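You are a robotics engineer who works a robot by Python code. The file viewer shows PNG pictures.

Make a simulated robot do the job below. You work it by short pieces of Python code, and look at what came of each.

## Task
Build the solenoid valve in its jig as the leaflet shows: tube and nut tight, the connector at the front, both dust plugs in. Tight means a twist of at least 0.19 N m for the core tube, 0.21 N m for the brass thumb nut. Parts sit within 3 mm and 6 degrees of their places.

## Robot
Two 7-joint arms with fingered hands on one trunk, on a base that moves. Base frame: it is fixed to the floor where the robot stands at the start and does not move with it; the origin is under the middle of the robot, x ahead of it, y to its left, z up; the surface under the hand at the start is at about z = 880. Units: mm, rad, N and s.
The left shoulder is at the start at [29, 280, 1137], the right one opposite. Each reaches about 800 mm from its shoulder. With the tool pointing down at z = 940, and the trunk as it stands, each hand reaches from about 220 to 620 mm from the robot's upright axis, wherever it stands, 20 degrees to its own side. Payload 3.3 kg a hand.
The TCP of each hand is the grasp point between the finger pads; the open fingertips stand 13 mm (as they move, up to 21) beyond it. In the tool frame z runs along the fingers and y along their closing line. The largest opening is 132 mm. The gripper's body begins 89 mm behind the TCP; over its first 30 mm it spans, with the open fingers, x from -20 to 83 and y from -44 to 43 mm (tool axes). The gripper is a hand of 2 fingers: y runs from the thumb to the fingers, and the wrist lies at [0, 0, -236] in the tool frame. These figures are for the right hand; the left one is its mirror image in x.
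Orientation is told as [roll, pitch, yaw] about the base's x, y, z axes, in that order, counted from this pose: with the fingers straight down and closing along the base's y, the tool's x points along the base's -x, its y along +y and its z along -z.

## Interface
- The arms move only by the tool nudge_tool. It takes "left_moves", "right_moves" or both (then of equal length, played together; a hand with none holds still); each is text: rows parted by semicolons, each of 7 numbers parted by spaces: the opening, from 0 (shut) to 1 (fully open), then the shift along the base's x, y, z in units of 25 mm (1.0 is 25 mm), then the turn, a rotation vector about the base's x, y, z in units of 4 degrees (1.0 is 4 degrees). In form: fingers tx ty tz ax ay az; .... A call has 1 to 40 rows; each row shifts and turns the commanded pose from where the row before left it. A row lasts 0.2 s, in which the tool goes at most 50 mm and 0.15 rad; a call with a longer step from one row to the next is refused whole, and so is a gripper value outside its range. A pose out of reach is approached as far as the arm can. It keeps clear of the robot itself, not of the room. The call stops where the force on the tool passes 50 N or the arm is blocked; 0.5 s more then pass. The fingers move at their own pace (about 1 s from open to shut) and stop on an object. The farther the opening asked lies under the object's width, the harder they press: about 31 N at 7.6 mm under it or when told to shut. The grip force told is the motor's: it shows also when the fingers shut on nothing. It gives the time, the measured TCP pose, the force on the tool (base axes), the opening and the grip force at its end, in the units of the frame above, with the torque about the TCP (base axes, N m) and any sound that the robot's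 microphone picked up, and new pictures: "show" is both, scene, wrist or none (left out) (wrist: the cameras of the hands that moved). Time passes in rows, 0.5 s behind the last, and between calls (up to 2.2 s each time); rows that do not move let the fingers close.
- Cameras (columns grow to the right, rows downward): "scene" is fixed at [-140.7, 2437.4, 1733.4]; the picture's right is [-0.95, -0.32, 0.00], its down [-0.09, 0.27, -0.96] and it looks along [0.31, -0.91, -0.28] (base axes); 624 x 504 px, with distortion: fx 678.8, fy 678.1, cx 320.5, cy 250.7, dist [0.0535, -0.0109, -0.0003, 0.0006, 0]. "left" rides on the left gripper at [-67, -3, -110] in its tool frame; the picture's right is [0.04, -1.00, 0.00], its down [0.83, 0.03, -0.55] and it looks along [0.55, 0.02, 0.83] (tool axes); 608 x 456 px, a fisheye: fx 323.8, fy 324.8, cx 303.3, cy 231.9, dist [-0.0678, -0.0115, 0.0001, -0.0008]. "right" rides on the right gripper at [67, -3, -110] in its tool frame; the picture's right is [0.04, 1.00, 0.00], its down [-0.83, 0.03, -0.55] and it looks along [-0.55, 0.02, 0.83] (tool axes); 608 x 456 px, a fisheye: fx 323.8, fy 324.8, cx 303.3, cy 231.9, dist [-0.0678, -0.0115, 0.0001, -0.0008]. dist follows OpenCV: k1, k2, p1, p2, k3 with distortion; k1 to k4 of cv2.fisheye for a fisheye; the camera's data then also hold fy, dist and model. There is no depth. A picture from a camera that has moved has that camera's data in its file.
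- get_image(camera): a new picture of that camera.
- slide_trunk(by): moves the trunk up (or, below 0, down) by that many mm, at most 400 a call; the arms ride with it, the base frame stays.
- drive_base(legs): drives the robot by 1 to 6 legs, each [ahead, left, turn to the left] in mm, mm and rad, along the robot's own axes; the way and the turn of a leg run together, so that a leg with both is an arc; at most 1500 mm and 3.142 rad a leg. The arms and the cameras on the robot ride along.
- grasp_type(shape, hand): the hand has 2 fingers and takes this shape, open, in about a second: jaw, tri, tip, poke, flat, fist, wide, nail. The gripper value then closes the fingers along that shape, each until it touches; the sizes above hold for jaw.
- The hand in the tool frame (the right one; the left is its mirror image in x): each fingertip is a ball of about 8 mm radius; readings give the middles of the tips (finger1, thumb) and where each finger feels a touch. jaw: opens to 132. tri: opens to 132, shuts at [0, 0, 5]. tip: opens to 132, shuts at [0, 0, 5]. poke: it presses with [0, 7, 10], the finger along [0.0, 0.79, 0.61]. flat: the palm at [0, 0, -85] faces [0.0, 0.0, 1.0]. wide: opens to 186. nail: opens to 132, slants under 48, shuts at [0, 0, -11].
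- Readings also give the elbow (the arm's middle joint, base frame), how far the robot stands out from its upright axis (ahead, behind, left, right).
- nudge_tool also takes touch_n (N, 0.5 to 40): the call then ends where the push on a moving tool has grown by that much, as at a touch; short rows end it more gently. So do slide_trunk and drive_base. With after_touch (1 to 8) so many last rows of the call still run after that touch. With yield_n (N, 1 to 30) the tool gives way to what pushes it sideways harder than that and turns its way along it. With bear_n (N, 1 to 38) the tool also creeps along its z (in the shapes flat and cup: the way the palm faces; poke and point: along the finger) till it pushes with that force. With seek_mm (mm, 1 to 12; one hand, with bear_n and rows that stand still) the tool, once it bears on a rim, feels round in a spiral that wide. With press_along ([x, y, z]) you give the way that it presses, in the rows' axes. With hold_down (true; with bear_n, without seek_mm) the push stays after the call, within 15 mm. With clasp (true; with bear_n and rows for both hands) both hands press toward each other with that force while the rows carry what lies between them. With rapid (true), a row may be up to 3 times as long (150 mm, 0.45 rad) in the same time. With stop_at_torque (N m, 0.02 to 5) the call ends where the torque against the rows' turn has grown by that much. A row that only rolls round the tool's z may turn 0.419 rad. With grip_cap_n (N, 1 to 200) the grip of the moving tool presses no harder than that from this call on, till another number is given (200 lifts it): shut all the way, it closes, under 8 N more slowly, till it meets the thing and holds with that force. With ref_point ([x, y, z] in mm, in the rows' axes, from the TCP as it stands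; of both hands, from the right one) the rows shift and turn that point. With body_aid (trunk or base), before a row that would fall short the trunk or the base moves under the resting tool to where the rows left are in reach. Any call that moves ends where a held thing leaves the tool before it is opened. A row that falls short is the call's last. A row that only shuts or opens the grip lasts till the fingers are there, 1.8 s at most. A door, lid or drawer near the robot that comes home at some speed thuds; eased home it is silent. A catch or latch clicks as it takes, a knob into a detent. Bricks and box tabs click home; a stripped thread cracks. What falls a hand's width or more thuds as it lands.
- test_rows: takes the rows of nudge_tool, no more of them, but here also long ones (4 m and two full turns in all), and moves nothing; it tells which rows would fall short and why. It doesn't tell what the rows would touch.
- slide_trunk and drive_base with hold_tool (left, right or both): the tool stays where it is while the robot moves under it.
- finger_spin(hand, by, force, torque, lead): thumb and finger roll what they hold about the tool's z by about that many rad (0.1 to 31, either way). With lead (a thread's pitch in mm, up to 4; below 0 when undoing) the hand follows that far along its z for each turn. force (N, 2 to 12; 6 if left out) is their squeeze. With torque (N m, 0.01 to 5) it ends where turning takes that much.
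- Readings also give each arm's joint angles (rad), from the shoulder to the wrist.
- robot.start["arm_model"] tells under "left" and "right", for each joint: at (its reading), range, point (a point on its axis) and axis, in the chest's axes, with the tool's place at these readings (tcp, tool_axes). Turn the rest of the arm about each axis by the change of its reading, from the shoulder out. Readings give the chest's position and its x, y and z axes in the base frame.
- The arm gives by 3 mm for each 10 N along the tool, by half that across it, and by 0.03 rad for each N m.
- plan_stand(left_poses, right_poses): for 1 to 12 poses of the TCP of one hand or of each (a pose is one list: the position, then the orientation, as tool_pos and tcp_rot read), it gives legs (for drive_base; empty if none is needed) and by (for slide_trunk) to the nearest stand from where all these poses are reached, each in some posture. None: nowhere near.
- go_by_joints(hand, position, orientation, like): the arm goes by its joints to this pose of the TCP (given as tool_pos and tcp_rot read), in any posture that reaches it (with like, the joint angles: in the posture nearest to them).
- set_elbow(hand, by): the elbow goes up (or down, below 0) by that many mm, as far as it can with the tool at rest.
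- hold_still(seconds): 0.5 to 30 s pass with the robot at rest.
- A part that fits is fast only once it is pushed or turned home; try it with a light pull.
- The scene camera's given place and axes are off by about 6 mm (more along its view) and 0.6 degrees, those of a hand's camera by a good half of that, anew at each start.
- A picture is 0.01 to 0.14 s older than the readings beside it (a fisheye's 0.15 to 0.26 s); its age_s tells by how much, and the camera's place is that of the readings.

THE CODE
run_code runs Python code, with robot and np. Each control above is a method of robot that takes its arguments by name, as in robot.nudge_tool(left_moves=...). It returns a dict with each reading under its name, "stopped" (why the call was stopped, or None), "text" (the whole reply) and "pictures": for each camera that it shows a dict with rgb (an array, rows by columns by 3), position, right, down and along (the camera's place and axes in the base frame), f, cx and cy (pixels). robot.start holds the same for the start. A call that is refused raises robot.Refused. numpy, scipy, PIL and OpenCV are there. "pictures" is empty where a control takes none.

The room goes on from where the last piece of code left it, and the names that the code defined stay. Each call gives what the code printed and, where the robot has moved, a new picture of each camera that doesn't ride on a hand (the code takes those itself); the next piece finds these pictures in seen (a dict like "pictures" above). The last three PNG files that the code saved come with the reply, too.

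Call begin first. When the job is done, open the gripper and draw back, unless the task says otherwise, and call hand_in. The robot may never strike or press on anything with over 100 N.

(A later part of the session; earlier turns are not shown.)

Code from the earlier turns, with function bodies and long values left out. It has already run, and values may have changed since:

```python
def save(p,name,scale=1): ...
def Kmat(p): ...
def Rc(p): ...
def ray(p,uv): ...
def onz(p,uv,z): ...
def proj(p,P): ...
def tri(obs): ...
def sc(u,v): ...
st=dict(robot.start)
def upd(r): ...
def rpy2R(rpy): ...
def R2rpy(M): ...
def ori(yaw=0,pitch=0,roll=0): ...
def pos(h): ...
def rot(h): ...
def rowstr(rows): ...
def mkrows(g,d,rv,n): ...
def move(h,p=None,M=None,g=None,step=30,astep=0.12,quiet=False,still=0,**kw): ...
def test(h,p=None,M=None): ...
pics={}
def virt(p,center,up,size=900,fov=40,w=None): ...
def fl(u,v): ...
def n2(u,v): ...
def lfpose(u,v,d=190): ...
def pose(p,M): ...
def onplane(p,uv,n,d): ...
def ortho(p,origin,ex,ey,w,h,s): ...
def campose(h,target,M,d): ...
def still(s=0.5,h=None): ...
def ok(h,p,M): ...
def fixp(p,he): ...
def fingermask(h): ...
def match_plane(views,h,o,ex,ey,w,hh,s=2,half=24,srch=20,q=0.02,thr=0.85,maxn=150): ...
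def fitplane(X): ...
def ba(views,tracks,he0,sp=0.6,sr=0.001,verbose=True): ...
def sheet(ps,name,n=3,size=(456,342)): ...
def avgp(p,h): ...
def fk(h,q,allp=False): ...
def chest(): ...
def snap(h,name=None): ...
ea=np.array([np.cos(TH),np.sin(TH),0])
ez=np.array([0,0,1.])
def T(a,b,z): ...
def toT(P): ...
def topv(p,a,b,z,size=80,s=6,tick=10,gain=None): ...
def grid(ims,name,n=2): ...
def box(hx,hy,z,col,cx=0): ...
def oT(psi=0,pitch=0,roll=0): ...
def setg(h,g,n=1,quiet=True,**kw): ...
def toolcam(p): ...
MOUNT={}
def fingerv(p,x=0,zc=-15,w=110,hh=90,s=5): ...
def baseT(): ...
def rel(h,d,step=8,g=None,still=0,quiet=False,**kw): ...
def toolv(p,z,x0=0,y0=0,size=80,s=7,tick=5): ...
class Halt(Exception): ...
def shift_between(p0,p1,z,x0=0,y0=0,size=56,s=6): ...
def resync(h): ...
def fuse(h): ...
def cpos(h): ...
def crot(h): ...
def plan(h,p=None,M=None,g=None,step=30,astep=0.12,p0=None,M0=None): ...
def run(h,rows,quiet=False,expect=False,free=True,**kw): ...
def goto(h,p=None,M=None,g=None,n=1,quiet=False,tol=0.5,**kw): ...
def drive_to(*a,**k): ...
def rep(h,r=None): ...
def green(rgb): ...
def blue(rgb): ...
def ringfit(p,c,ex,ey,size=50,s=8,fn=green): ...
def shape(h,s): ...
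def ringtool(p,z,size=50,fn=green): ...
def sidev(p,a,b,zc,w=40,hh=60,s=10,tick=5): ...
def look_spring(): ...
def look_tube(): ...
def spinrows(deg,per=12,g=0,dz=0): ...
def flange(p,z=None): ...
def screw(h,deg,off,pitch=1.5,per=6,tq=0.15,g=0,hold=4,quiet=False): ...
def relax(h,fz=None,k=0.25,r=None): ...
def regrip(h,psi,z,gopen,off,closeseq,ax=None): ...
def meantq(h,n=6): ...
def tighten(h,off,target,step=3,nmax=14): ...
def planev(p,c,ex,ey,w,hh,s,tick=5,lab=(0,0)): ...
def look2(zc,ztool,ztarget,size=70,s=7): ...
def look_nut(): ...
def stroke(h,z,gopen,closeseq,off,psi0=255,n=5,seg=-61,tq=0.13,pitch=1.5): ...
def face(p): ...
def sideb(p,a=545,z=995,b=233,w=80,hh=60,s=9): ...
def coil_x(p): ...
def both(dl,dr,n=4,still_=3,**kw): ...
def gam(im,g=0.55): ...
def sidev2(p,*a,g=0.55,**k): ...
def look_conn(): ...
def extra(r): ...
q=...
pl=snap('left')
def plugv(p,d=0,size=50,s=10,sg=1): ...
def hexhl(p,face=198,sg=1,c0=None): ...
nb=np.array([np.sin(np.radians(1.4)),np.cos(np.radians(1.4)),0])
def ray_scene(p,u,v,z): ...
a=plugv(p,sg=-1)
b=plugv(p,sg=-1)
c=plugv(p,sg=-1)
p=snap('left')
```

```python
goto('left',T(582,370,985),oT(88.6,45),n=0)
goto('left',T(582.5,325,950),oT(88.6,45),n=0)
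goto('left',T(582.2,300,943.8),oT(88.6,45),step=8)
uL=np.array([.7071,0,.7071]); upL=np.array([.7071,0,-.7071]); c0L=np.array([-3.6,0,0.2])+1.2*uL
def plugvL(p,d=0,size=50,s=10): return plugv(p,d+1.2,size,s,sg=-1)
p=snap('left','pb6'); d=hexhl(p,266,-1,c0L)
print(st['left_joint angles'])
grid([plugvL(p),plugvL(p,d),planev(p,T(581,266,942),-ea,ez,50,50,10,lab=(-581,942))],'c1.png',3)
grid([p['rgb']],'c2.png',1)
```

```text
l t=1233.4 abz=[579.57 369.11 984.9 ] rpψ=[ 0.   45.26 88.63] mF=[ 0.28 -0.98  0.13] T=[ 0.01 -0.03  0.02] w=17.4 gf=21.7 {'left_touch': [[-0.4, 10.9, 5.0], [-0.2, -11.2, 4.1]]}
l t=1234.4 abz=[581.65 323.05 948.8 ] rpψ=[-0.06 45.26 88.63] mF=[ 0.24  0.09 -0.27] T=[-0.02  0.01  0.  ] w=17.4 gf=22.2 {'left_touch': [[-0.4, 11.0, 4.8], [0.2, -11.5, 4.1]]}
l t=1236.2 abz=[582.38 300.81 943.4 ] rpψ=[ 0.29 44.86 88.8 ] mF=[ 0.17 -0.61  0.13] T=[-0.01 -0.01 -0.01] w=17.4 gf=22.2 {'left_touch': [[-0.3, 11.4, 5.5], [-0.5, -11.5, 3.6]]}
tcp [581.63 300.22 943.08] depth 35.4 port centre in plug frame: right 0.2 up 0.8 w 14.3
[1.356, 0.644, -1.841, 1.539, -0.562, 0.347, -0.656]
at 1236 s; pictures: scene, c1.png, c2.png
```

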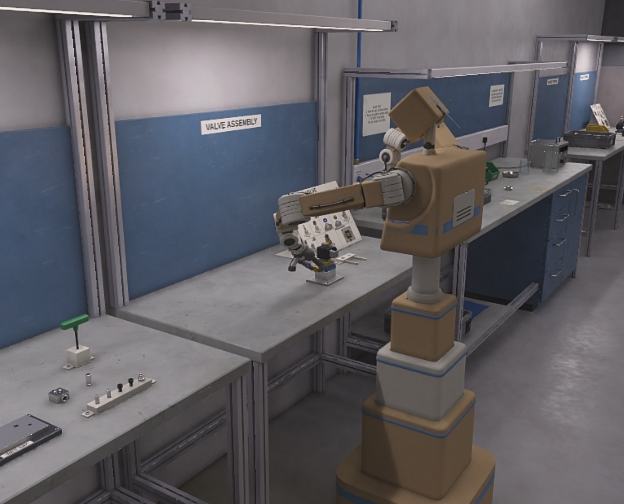

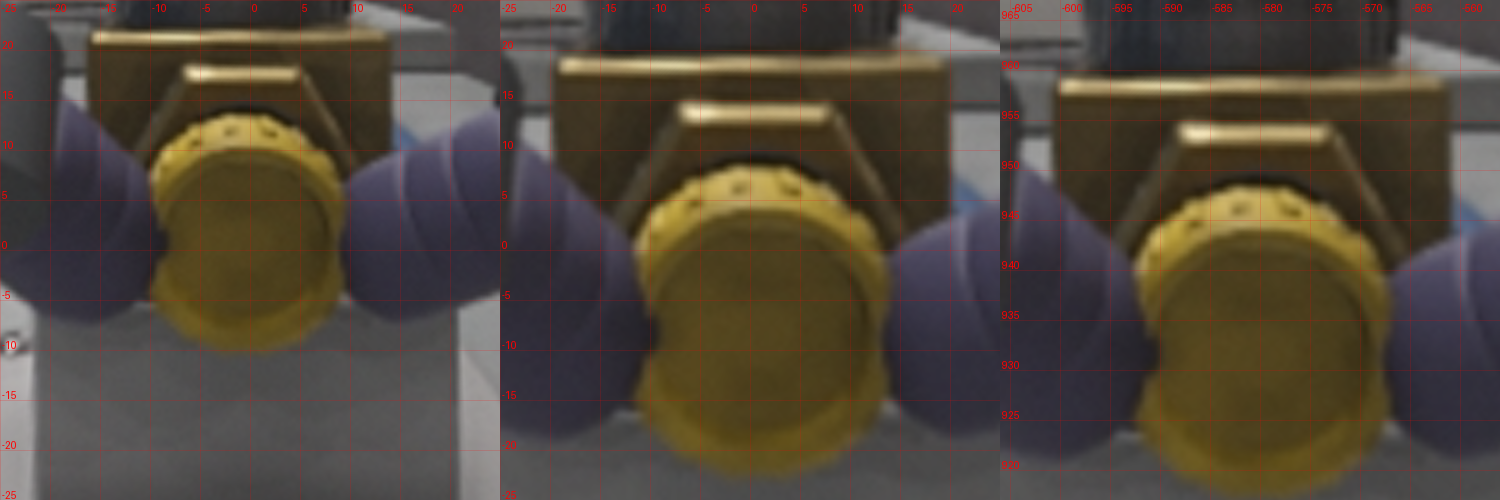

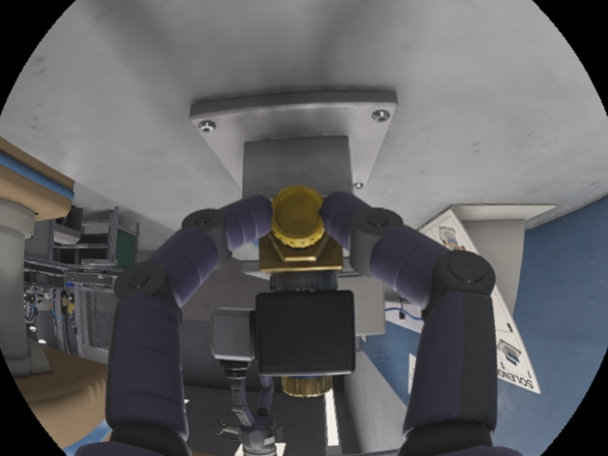

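```python
goto('left',T(581.4,287.5,943.6),oT(88.6,45),step=3)
p=snap('left'); d=hexhl(p,266,-1,c0L)
grid([plugvL(p),plugvL(p,d)],'c1.png',2)
```

```text
l t=1237.7 abz=[579.43 287.95 943.1 ] rpψ=[ 0.29 44.86 88.68] mF=[ 0.17 -0.25 -0.16] T=[ 0.03  0.03 -0.02] w=17.4 gf=22.1 {'left_touch': [[-0.1, 10.3, 5.9], [-0.4, -10.9, 4.3]]}
tcp [580.09 287.66 943.59] depth 22.9 port centre in plug frame: right -0.8 up 0.6 w 14.3
at 1238 s; pictures: scene, c1.png
```

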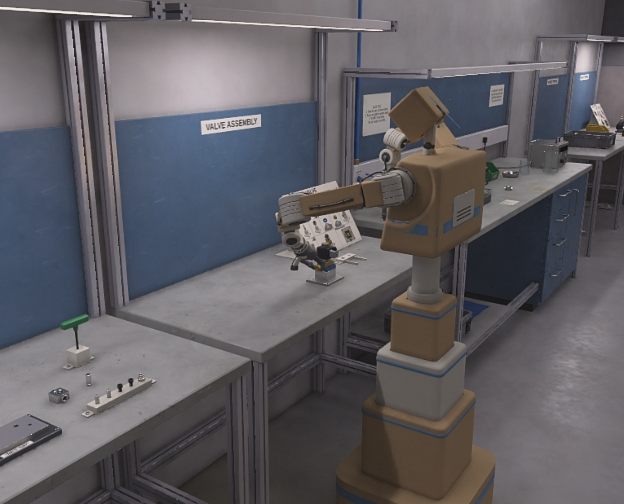

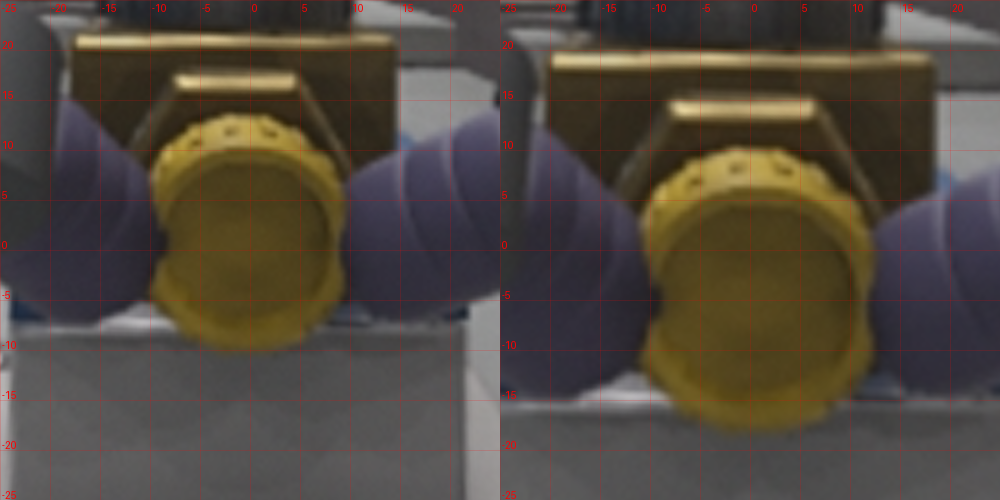

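```python
rel('left',[0.6,-1.5,0.1],step=0.8,still=2,free=False)
p=snap('left'); d=hexhl(p,266,-1,c0L)
for i in range(10):
    r=rel('left',-1.2*nb,step=0.6,still=3,free=False)
    p=snap('left'); d=hexhl(p,266,-1,c0L)
    if r.get('heard') or abs(toT(r['left_mean force'])[1])>7: break
grid([plugvL(p),plugvL(p,d)],'c1.png',2)
```

```text
l t=1238.9 abz=[581.79 286.4  945.2 ] rpψ=[ 0.4  44.75 88.91] mF=[-0.93  0.85  0.59] T=[-0.01 -0.05 -0.01] w=17.5 gf=22.4 {'left_touch': [[-0.2, 10.9, 5.2], [0.1, -10.7, 4.0]]}
tcp [581.31 286.   944.78] depth 21.2 port centre in plug frame: right -0.1 up -0.1 w 15.9
l t=1240.1 abz=[581.92 285.92 945.  ] rpψ=[ 0.4  44.75 88.91] mF=[-1.69  1.81  0.93] T=[ 0.02 -0.   -0.04] w=17.5 gf=21.8 {'left_touch': [[-0.4, 10.9, 5.0], [0.2, -11.0, 3.4]]}
tcp [581.42 285.56 944.58] depth 20.8 port centre in plug frame: right -0.7 up 0.2 w 13.8
l t=1241.4 abz=[582.11 286.38 943.8 ] rpψ=[ 0.29 44.81 88.97] mF=[-1.26  2.49  1.27] T=[-0.02  0.01 -0.03] w=17.5 gf=22.6 {'left_touch': [[-0.2, 10.5, 5.0], [0.5, -11.4, 3.2]]}
tcp [581.54 285.63 944.14] depth 20.8 port centre in plug frame: right 0.0 up -0.1 w 15.8
l t=1242.7 abz=[580.94 284.11 944.3 ] rpψ=[ 0.4  44.69 88.91] mF=[-1.51  3.65  0.71] T=[ 0.    0.   -0.02] w=17.5 gf=22.0 {'left_touch': [[-0.2, 11.4, 3.6], [-0.8, -11.2, 3.6]]}
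tcp [581.29 284.72 944.91] depth 19.9 port centre in plug frame: right -0.7 up -0.2 w 13.8
l t=1244.0 abz=[580.9  283.89 944.  ] rpψ=[ 0.4  44.69 88.91] mF=[-2.    3.87  0.79] T=[0.02 0.04 0.  ] w=17.5 gf=22.4 {'left_touch': [[1.3, 10.9, 5.3], [-0.3, -10.8, 3.4]]}
tcp [581.29 284.51 944.61] depth 19.7 port centre in plug frame: right -0.7 up -0.2 w 14.4
l t=1245.3 abz=[581.25 282.13 945.7 ] rpψ=[ 0.4  44.69 88.91] mF=[-1.11  3.83  1.38] T=[-0.01  0.03  0.  ] w=17.5 gf=22.1 {'left_touch': [[0.4, 11.0, 4.9], [1.2, -10.7, 4.6]]}
tcp [580.78 282.72 945.22] depth 17.9 port centre in plug frame: right -0.6 up 0.2 w 13.8
l t=1246.6 abz=[581.38 281.64 945.3 ] rpψ=[ 0.4  44.69 88.91] mF=[-2.48  5.36  0.78] T=[-0.04 -0.   -0.04] w=17.5 gf=21.1 {'left_touch': [[-0.2, 11.4, 5.7], [0.4, -11.9, 4.4]]}
tcp [580.93 282.3  944.82] depth 17.5 port centre in plug frame: right 0.3 up 0.7 w 15.4
l t=1247.9 abz=[581.  280.3 942.7] rpψ=[ 0.34 44.63 89.03] mF=[-1.62  5.38  1.46] T=[-0.    0.01  0.  ] w=17.6 gf=22.1 {'left_touch': [[0.1, 11.6, 4.8], [-0.2, -11.0, 4.0]]}
tcp [580.89 280.75 943.26] depth 16.0 port centre in plug frame: right -0.6 up 1.3 w 13.9
l t=1249.2 abz=[581.09 278.78 943.5 ] rpψ=[ 0.34 44.63 89.03] mF=[-2.14  4.97  0.85] T=[-0.01  0.04 -0.06] w=17.6 gf=21.9 {'left_touch': [[-0.2, 11.1, 5.3], [0.4, -11.0, 4.3]], 'heard': 'snap'}
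tcp [580.83 278.98 943.92] depth 14.2 port centre in plug frame: right -0.3 up -0.2 w 17.3
at 1249 s; pictures: scene, c1.png
```

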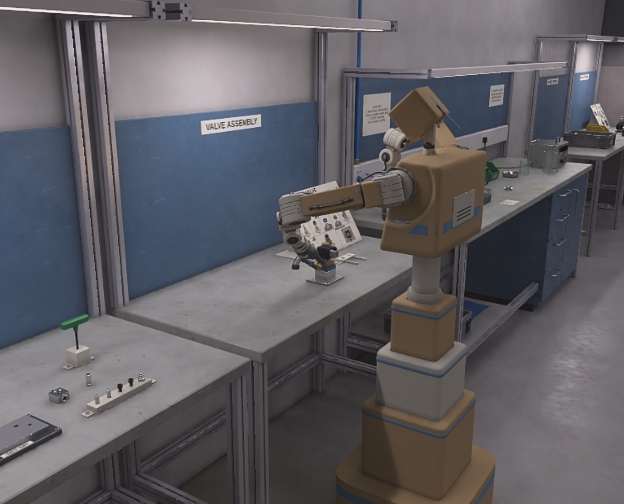

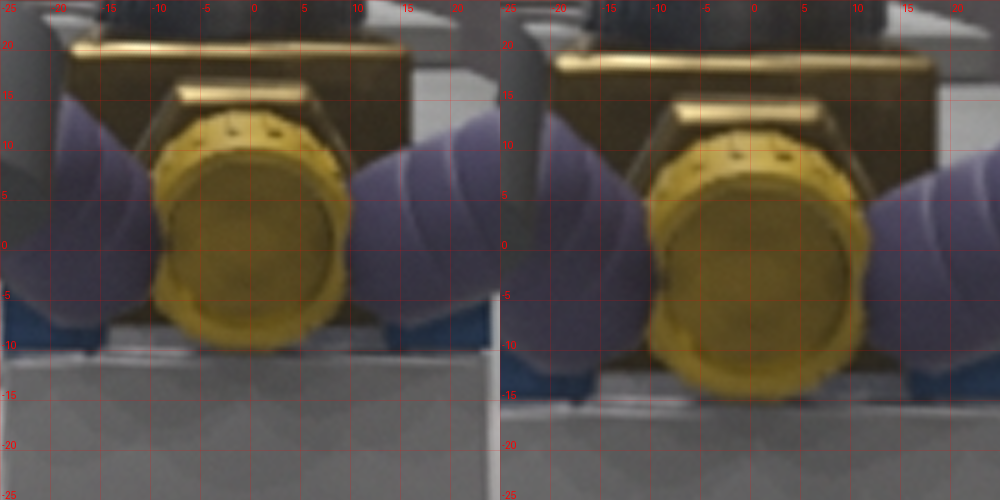

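```python
for i in range(5):
    r=rel('left',-1.0*nb+np.array([-0.1,0,0.1]),step=0.5,still=3,free=False)
    if abs(toT(r['left_mean force'])[1])>8.5: break
p=snap('left'); d=hexhl(p,266,-1,c0L)
n=0
for i in range(9):
    r=rel('left',1.0*nb,step=0.5,still=3,free=False); n+=1
    if toT(r['left_mean force'])[1]<-1.8: break
p=snap('left'); d=hexhl(p,266,-1,c0L)
rel('left',-3.5*nb,step=0.7,still=3,free=False)
p=snap('left'); d=hexhl(p,266,-1,c0L)
```

```text
l t=1250.5 abz=[581.41 278.34 945.3 ] rpψ=[ 0.34 44.63 89.03] mF=[-1.57  5.78  1.63] T=[ 0.02  0.03 -0.01] w=17.6 gf=22.2 {'left_touch': [[0.7, 11.4, 5.3], [0.8, -11.5, 4.0]]}
l t=1251.8 abz=[581.44 278.25 945.3 ] rpψ=[ 0.34 44.63 89.03] mF=[-1.6   5.41  1.87] T=[ 0.02 -0.01 -0.01] w=17.6 gf=22.0 {'left_touch': [[-0.1, 11.2, 4.9], [-0.5, -10.9, 3.9]]}
l t=1253.1 abz=[581.54 277.86 945.4 ] rpψ=[ 0.46 44.63 89.14] mF=[-2.06  7.65  2.96] T=[ 0.05  0.05 -0.03] w=17.7 gf=22.1 {'left_touch': [[0.6, 11.3, 4.9], [0.3, -11.0, 4.3]]}
l t=1254.4 abz=[581.76 277.4  944.5 ] rpψ=[ 0.52 44.63 89.14] mF=[-2.55  7.98  2.75] T=[ 0.03  0.05 -0.01] w=17.7 gf=21.9 {'left_touch': [[0.7, 11.7, 5.5], [0.0, -11.1, 4.5]]}
l t=1255.7 abz=[581.69 277.28 944.5 ] rpψ=[ 0.52 44.63 89.14] mF=[-2.71  8.21  2.74] T=[-0.    0.05  0.01] w=17.8 gf=22.5 {'left_touch': [[-0.1, 11.5, 5.5], [-0.3, -11.1, 3.8]]}
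tcp [581.13 277.31 944.66] depth 12.5 port centre in plug frame: right -0.3 up -0.2 w 14.1
l t=1256.8 abz=[581.69 277.28 944.5 ] rpψ=[ 0.52 44.63 89.14] mF=[-3.02  8.66  2.68] T=[ 0.02  0.03 -0.01] w=17.8 gf=22.0 {'left_touch': [[0.1, 11.3, 5.0], [-0.4, -10.8, 3.5]]}
l t=1257.9 abz=[581.64 277.47 944.5 ] rpψ=[ 0.4  44.63 89.03] mF=[-1.82  6.89  2.17] T=[-0.01 -0.    0.  ] w=17.7 gf=22.2 {'left_touch': [[0.2, 10.2, 4.8], [0.1, -10.5, 3.8]]}
l t=1259.0 abz=[581.59 277.67 944.7 ] rpψ=[ 0.4  44.63 88.91] mF=[-1.9   5.11  2.5 ] T=[-0.01  0.02  0.01] w=17.1 gf=22.7 {'left_touch': [[-0.2, 10.8, 4.4], [-0.7, -11.4, 3.9]]}
l t=1260.1 abz=[581.44 277.84 944.5 ] rpψ=[ 0.29 44.86 88.86] mF=[-1.62  3.43  3.85] T=[0.   0.03 0.04] w=17.1 gf=21.9 {'left_touch': [[-0.1, 11.2, 5.3], [0.1, -10.7, 4.3]]}
l t=1261.2 abz=[581.62 277.16 945.  ] rpψ=[ 0.29 44.75 88.97] mF=[-0.92  2.75  1.96] T=[0.02 0.01 0.01] w=17.0 gf=21.8 {'left_touch': [[0.1, 10.6, 5.3], [0.6, -11.0, 3.9]]}
l t=1262.3 abz=[581.57 277.35 944.9 ] rpψ=[ 0.29 44.86 88.8 ] mF=[-1.03  0.37  3.2 ] T=[0.01 0.01 0.01] w=17.0 gf=22.4 {'left_touch': [[0.5, 10.9, 5.3], [0.5, -11.4, 4.4]]}
l t=1263.4 abz=[581.52 277.54 944.9 ] rpψ=[ 0.11 44.86 88.86] mF=[-0.45 -0.72  3.27] T=[-0.01  0.02  0.03] w=16.7 gf=22.1 {'left_touch': [[0.4, 10.9, 5.0], [0.4, -10.8, 3.7]]}
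l t=1264.6 abz=[581.26 278.92 944.1 ] rpψ=[ 0.23 44.81 88.8 ] mF=[ 0.3  -3.04  1.06] T=[ 0.01 -0.02  0.03] w=16.6 gf=22.2 {'left_touch': [[-0.6, 10.6, 5.0], [-0.5, -10.9, 3.9]]}
tcp [581.22 279.13 944.35] depth 14.3 port centre in plug frame: right -1.0 up -0.1 w 13.8
l t=1266.5 abz=[582.31 278.06 944.4 ] rpψ=[ 0.4  44.69 88.91] mF=[-0.48  3.33  2.31] T=[ 0.01 -0.02 -0.03] w=17.5 gf=21.9 {'left_touch': [[0.2, 10.6, 4.1], [0.0, -10.6, 3.4]]}
tcp [581.44 277.62 944.27] depth 12.8 port centre in plug frame: right -0.7 up 0.4 w 13.8
at 1267 s; pictures: scene
```

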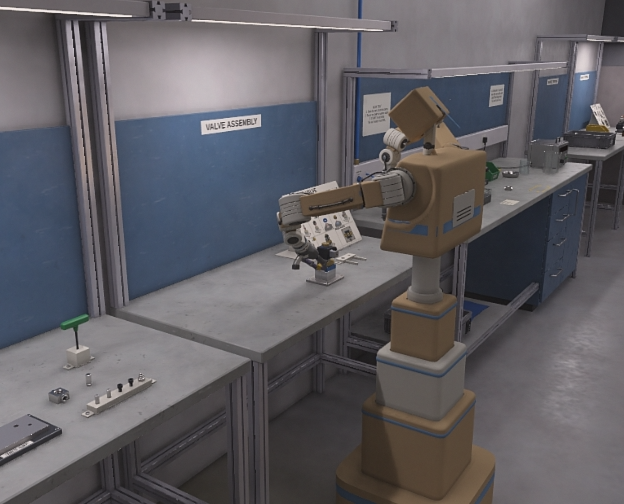

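```python
rel('left',1.2*nb+np.array([0,0,0.4]),step=0.6,still=3,free=False)
run('left',[[0.26,0,0,0,0,0,0]]*4,grip_cap_n=200)
rel('left',[0,30,12],step=5,still=1)
goto('left',T(582,360,990),oT(88.6,45),g=1,n=0)
print(ok('right',T(500,200,1075),oT(0,-10)))
goto('right',T(490,100,1090),oT(0,0),g=1,n=0)
goto('right',T(520,232,1075),oT(0,-10),n=0)
p=snap('right','final_top'); pl=snap('left','final_left')
grid([p['rgb'],pl['rgb']],'c2.png',2)
q=dict(p); q['rgb']=gam(p['rgb'],0.7)
grid([topv(q,575,232,942.5,120,9,5)],'c1.png',1)
```

```text
l t=1267.8 abz=[581.85 278.25 944.5 ] rpψ=[ 0.29 44.86 88.86] mF=[1.33 1.56 1.41] T=[ 0.02 -0.01  0.02] w=17.6 gf=22.2 {'left_touch': [[0.3, 11.1, 5.3], [0.0, -10.9, 3.8]]}
l t=1269.4 abz=[580.39 278.29 944.5 ] rpψ=[ 0.29 44.86 88.86] mF=[0.52 0.63 0.62] T=[ 0.01 -0.01  0.02] w=34.8 gf=0.1
l t=1271.2 abz=[581.03 307.59 956.9 ] rpψ=[ 0.29 44.86 88.8 ] F=[-0.4 -0.3  0.8] T=[-0.02 -0.01  0.  ] w=34.7 gf=0.1
l t=1272.5 abz=[581.85 359.99 989.4 ] rpψ=[ 0.29 44.86 88.86] mF=[ 0.03 -0.15  0.5 ] T=[-0.01 -0.01  0.02] w=131.4 gf=0.1
True
r t=1275.0 abz=[ 490.42   96.85 1089.5 ] rpψ=[ 0.06 -0.11 -0.01] mF=[-0.08  0.01  0.08] T=[-0.02  0.01 -0.02] w=131.4 gf=0.1
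r t=1276.5 abz=[ 515.43  217.86 1078.2 ] rpψ=[-0.17 -9.17  0.33] F=[-0.1  0.9 -0.2] T=[ 0.01 -0.01 -0.03] w=131.4 gf=0.1 {'right hand out of reach, approached as far as the arm can': "row 5 (row 5: the arm would meet the robot's body; short by 13.0 mm and 0.017 rad)"}
Traceback (most recent call last):
  File "code158", line 8, in <module>
    goto('right',T(520,232,1075),oT(0,-10),n=0)
    ~~~~^^^^^^^^^^^^^^^^^^^^^^^^^^^^^^^^^^^^^^^
  File "code32", line 32, in goto
    r=move(h,p,M,g,quiet=True,still=2,**kw)
  File "code3", line 42, in move
    return run(h,rows,quiet,**kw)
  File "code32", line 29, in run
    if bad and not expect: raise Halt(str(r.get('stopped')))
                           ^^^^^^^^^^^^^^^^^^^^^^^^^^^^^^^^^
Halt: None
at 1276 s; pictures: scene
```

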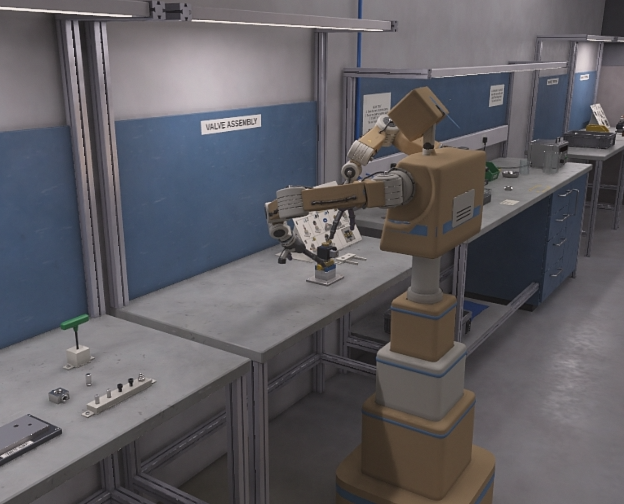

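```python
still(0.5)
p=snap('right','final_top'); pl=snap('left','final_left')
grid([p['rgb'],pl['rgb']],'c2.png',2)
q=dict(p); q['rgb']=gam(p['rgb'],0.7)
grid([topv(q,575,232,942.5,120,8,5),sidev2(pl,580,266,970,120,120,8)],'c1.png',2)
```

```text
at 1277 s; pictures: scene, c2.png, c1.png
```

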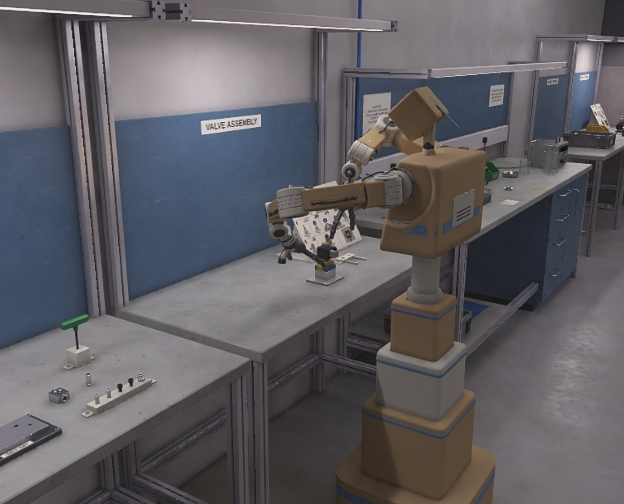

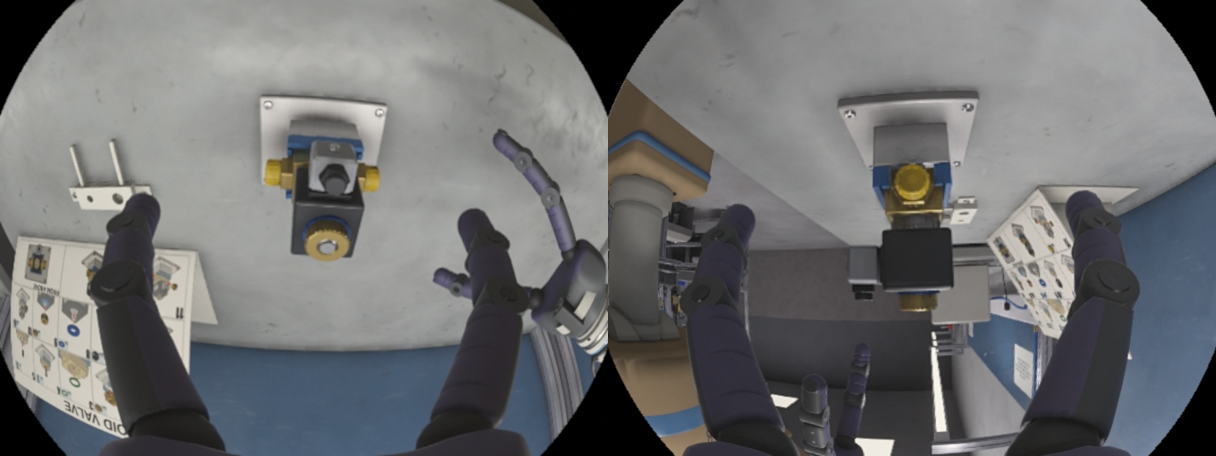

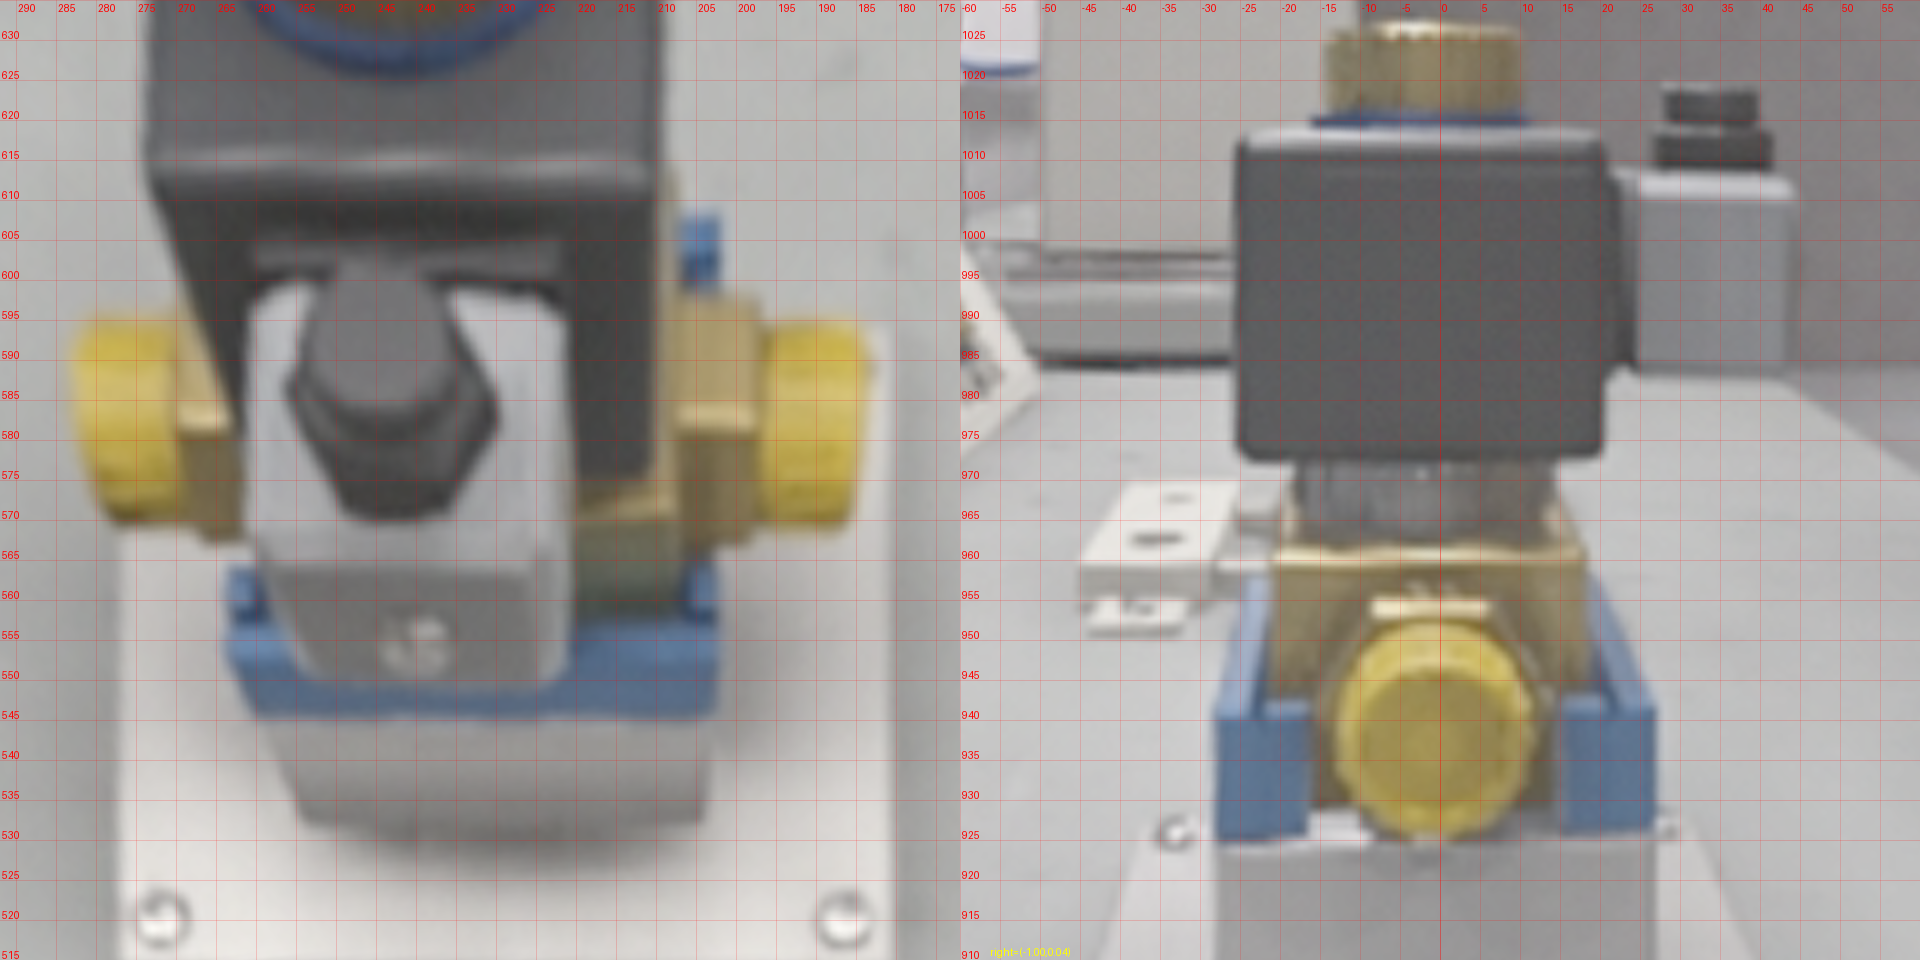

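```python
goto('right',T(535,196,1065),oT(0,0),n=0)
p=snap('right','final_r')
goto('right',T(500,20,1090),oT(0,0),n=0)
goto('left',T(560,420,1060),oT(45,20),n=0)
print(ok('left',T(560,268,1068),oT(0,0)))
goto('left',T(560,400,1075),oT(0,0),n=0)
goto('left',T(560,268,1068),oT(0,0),n=0)
pl=snap('left','final_l')
q=dict(p); q['rgb']=gam(p['rgb'],0.7); ql=dict(pl); ql['rgb']=gam(pl['rgb'],0.7)
grid([topv(ql,581,268,945,50,14,5),topv(q,580,197,945,50,14,5)],'c1.png',2)
grid([pl['rgb'],p['rgb']],'c2.png',2)
```

```text
r t=1277.9 abz=[ 536.52  196.79 1064.4 ] rpψ=[ 0.4   0.23 -0.01] mF=[-0.06 -0.11 -0.15] T=[0.   0.03 0.05] w=131.4 gf=0.1
r t=1280.0 abz=[ 501.62   18.96 1091.3 ] rpψ=[-0.06  0.11 -0.18] mF=[ 0.04 -0.68  0.05] T=[ 0.    0.   -0.01] w=131.4 gf=0.2
l t=1282.7 abz=[ 558.54  420.88 1058.9 ] rpψ=[-0.17 20.17 45.02] mF=[-0.18  0.11 -0.06] T=[-0.01  0.03  0.01] w=131.5 gf=0.1
True
l t=1285.0 abz=[ 560.11  399.8  1074.2 ] rpψ=[-0.11  0.29  0.05] mF=[-0.28  0.15 -0.21] T=[-0.   -0.03  0.  ] w=131.5 gf=0.1
l t=1287.2 abz=[ 560.9   267.83 1067.3 ] rpψ=[-0.11  0.29  0.16] mF=[ 0.01 -0.1   0.04] T=[-0.01 -0.01  0.01] w=131.5 gf=0.1
at 1287 s; pictures: scene, c1.png, c2.png
```

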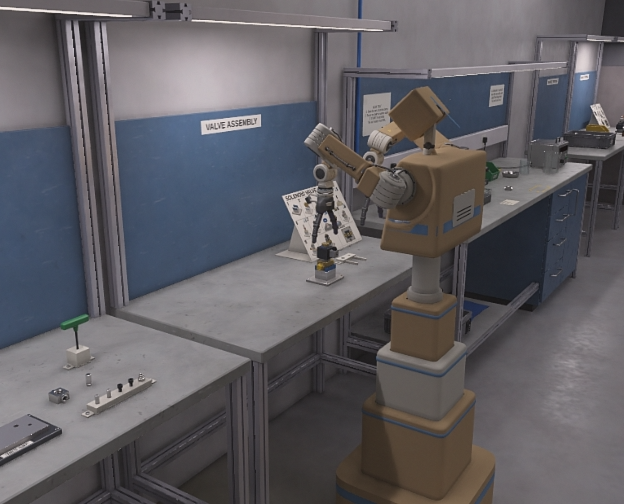

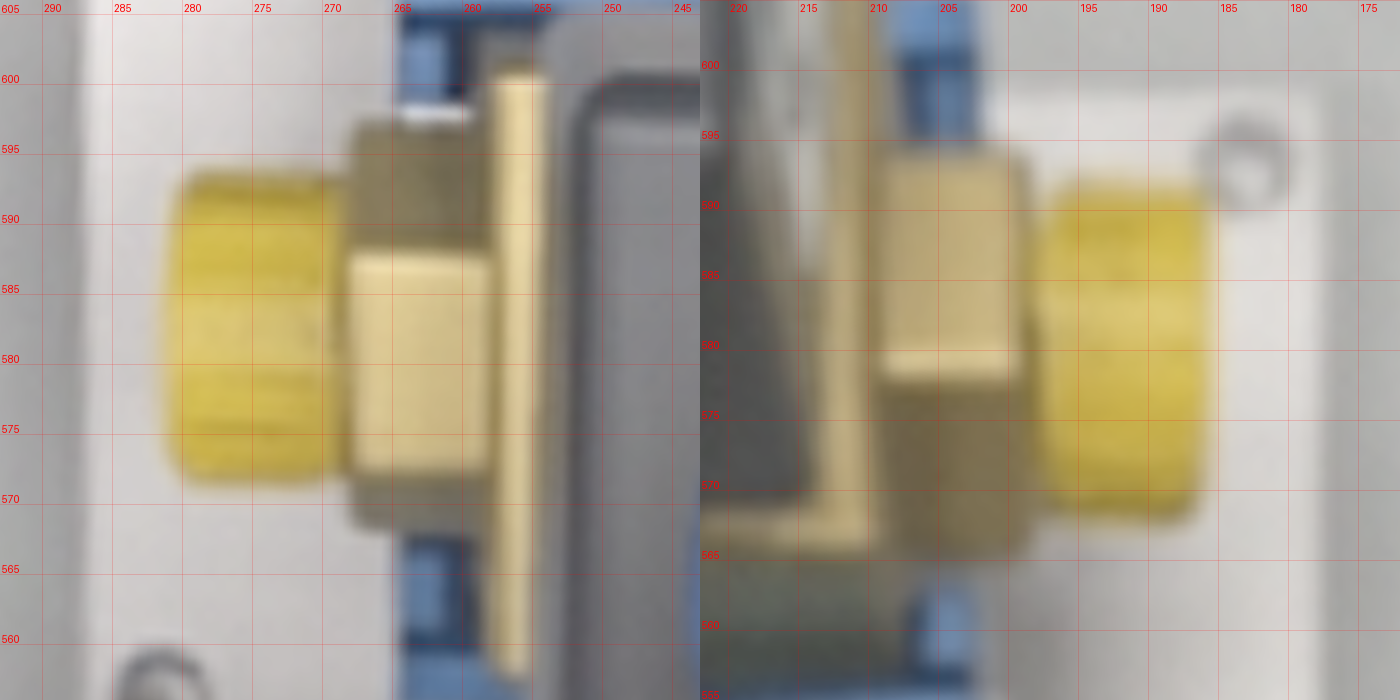

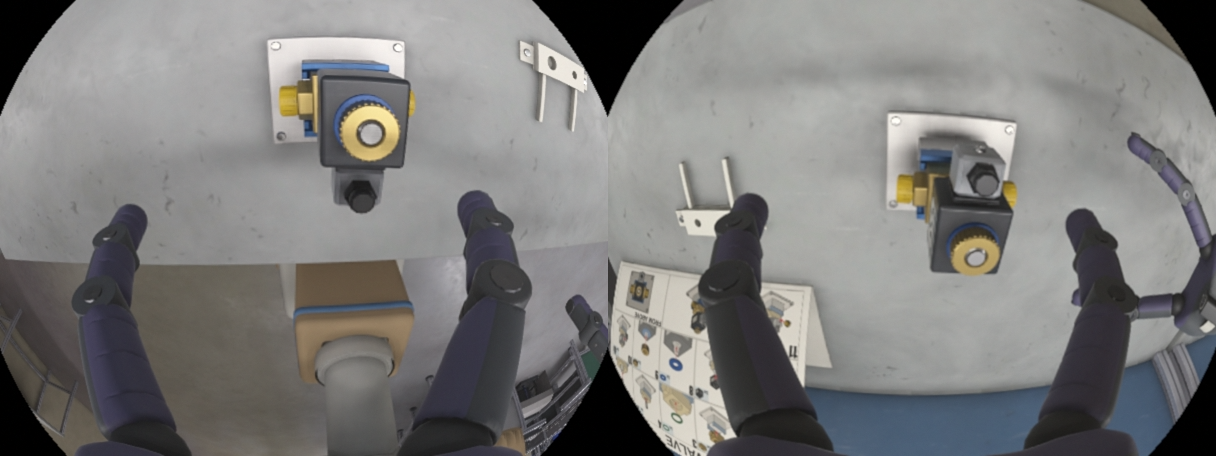

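```python
grid([topv(ql,570,232,1013,100,7,10),topv(ql,580,232,889,130,700/130.,10) if False else topv(ql,580,232,941.5,100,7,10)],'c1.png',2)
goto('left',T(500,480,1090),oT(0,0),n=0)
goto('right',T(480,-70,1090),oT(0,0),n=0)
r=still(3,'left'); rep('right',r); print(r.get('heard'))
pl=snap('left'); p=snap('right')
grid([pl['rgb'],p['rgb']],'c2.png',2)
```

```text
l t=1290.1 abz=[ 499.65  477.57 1092.  ] rpψ=[-0.23 -0.29 -0.35] mF=[-0.1   0.34 -0.07] T=[-0.02 -0.01  0.  ] w=131.5 gf=0.2
r t=1292.3 abz=[ 481.98  -70.28 1089.  ] rpψ=[-0.06  0.11 -0.18] mF=[ 0.14 -0.13  0.09] T=[-0.02 -0.01 -0.01] w=131.4 gf=0.1
l t=1295.3 abz=[ 499.68  477.06 1092.1 ] rpψ=[-0.23 -0.29 -0.35] mF=[-0.07 -0.04  0.  ] T=[-0.01 -0.01  0.  ] w=131.5 gf=0.0
r t=1295.3 abz=[ 481.81  -70.42 1088.7 ] rpψ=[-0.06  0.11 -0.18] mF=[-0.03  0.    0.01] T=[-0.02  0.    0.01] w=131.4 gf=0.1
None
at 1295 s; pictures: scene, c1.png, c2.png
```

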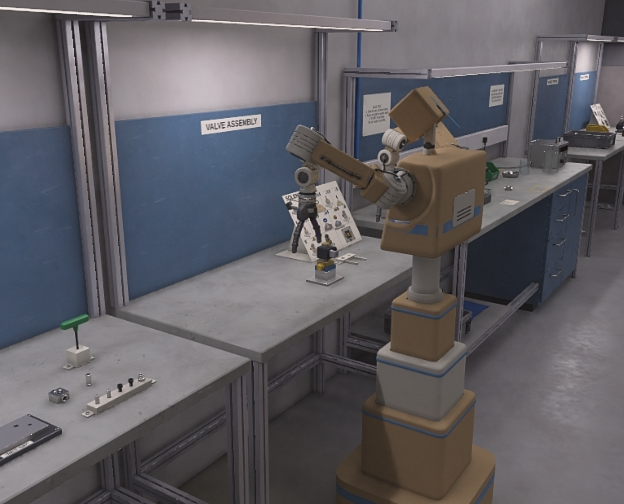

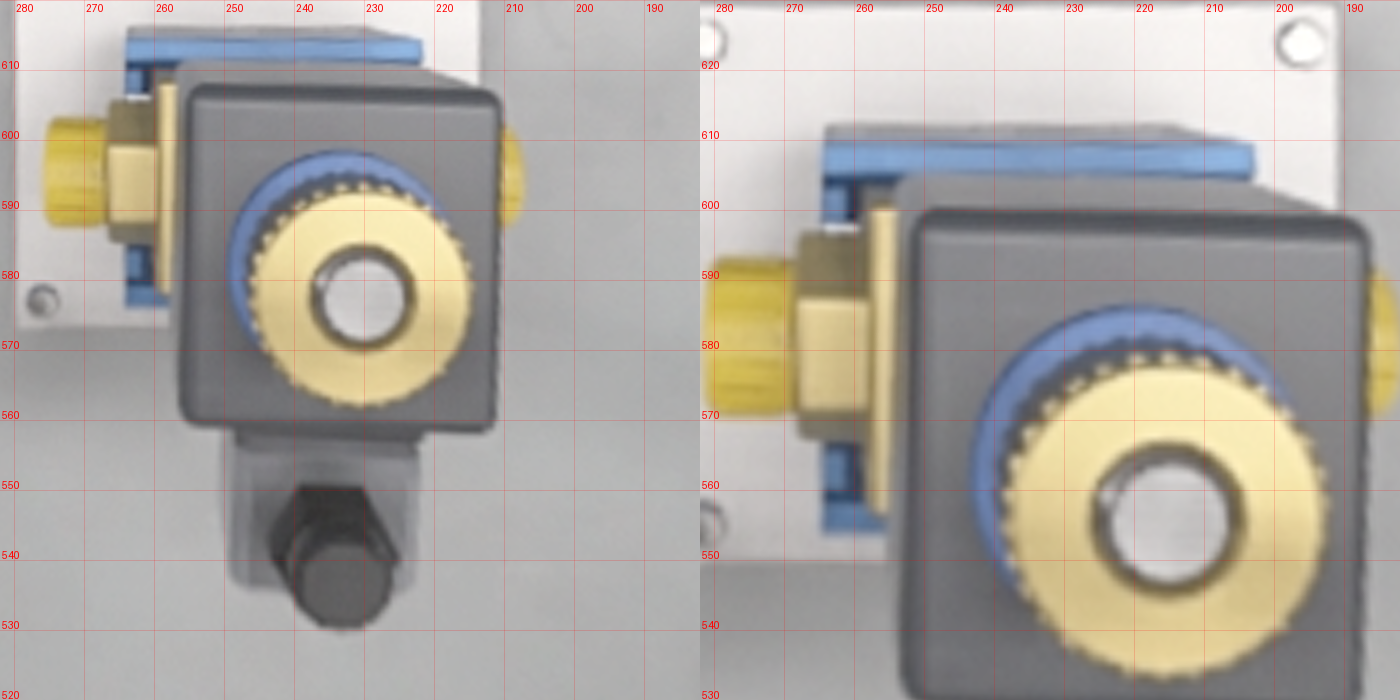

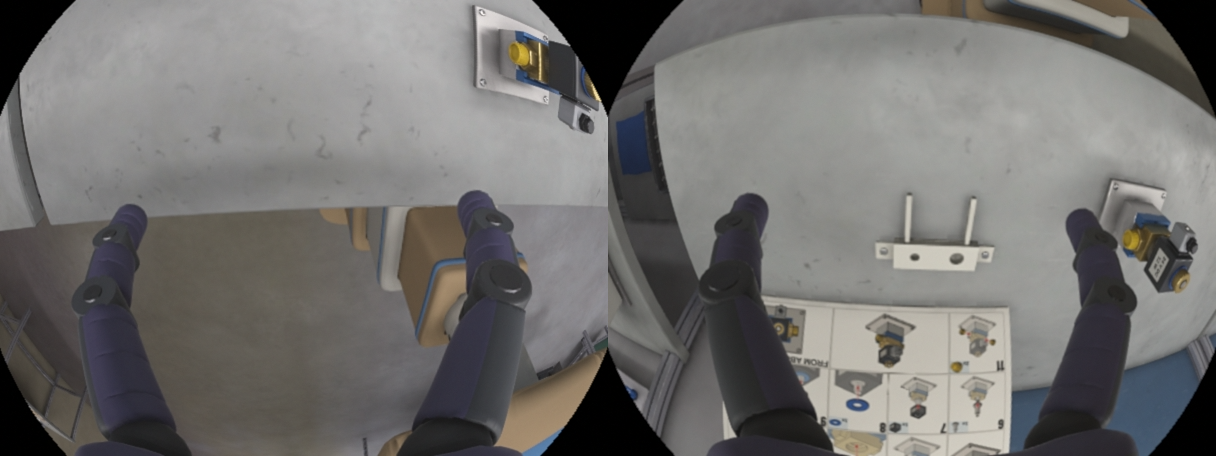

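Request:
hand_in()

```text
Handed in.
```

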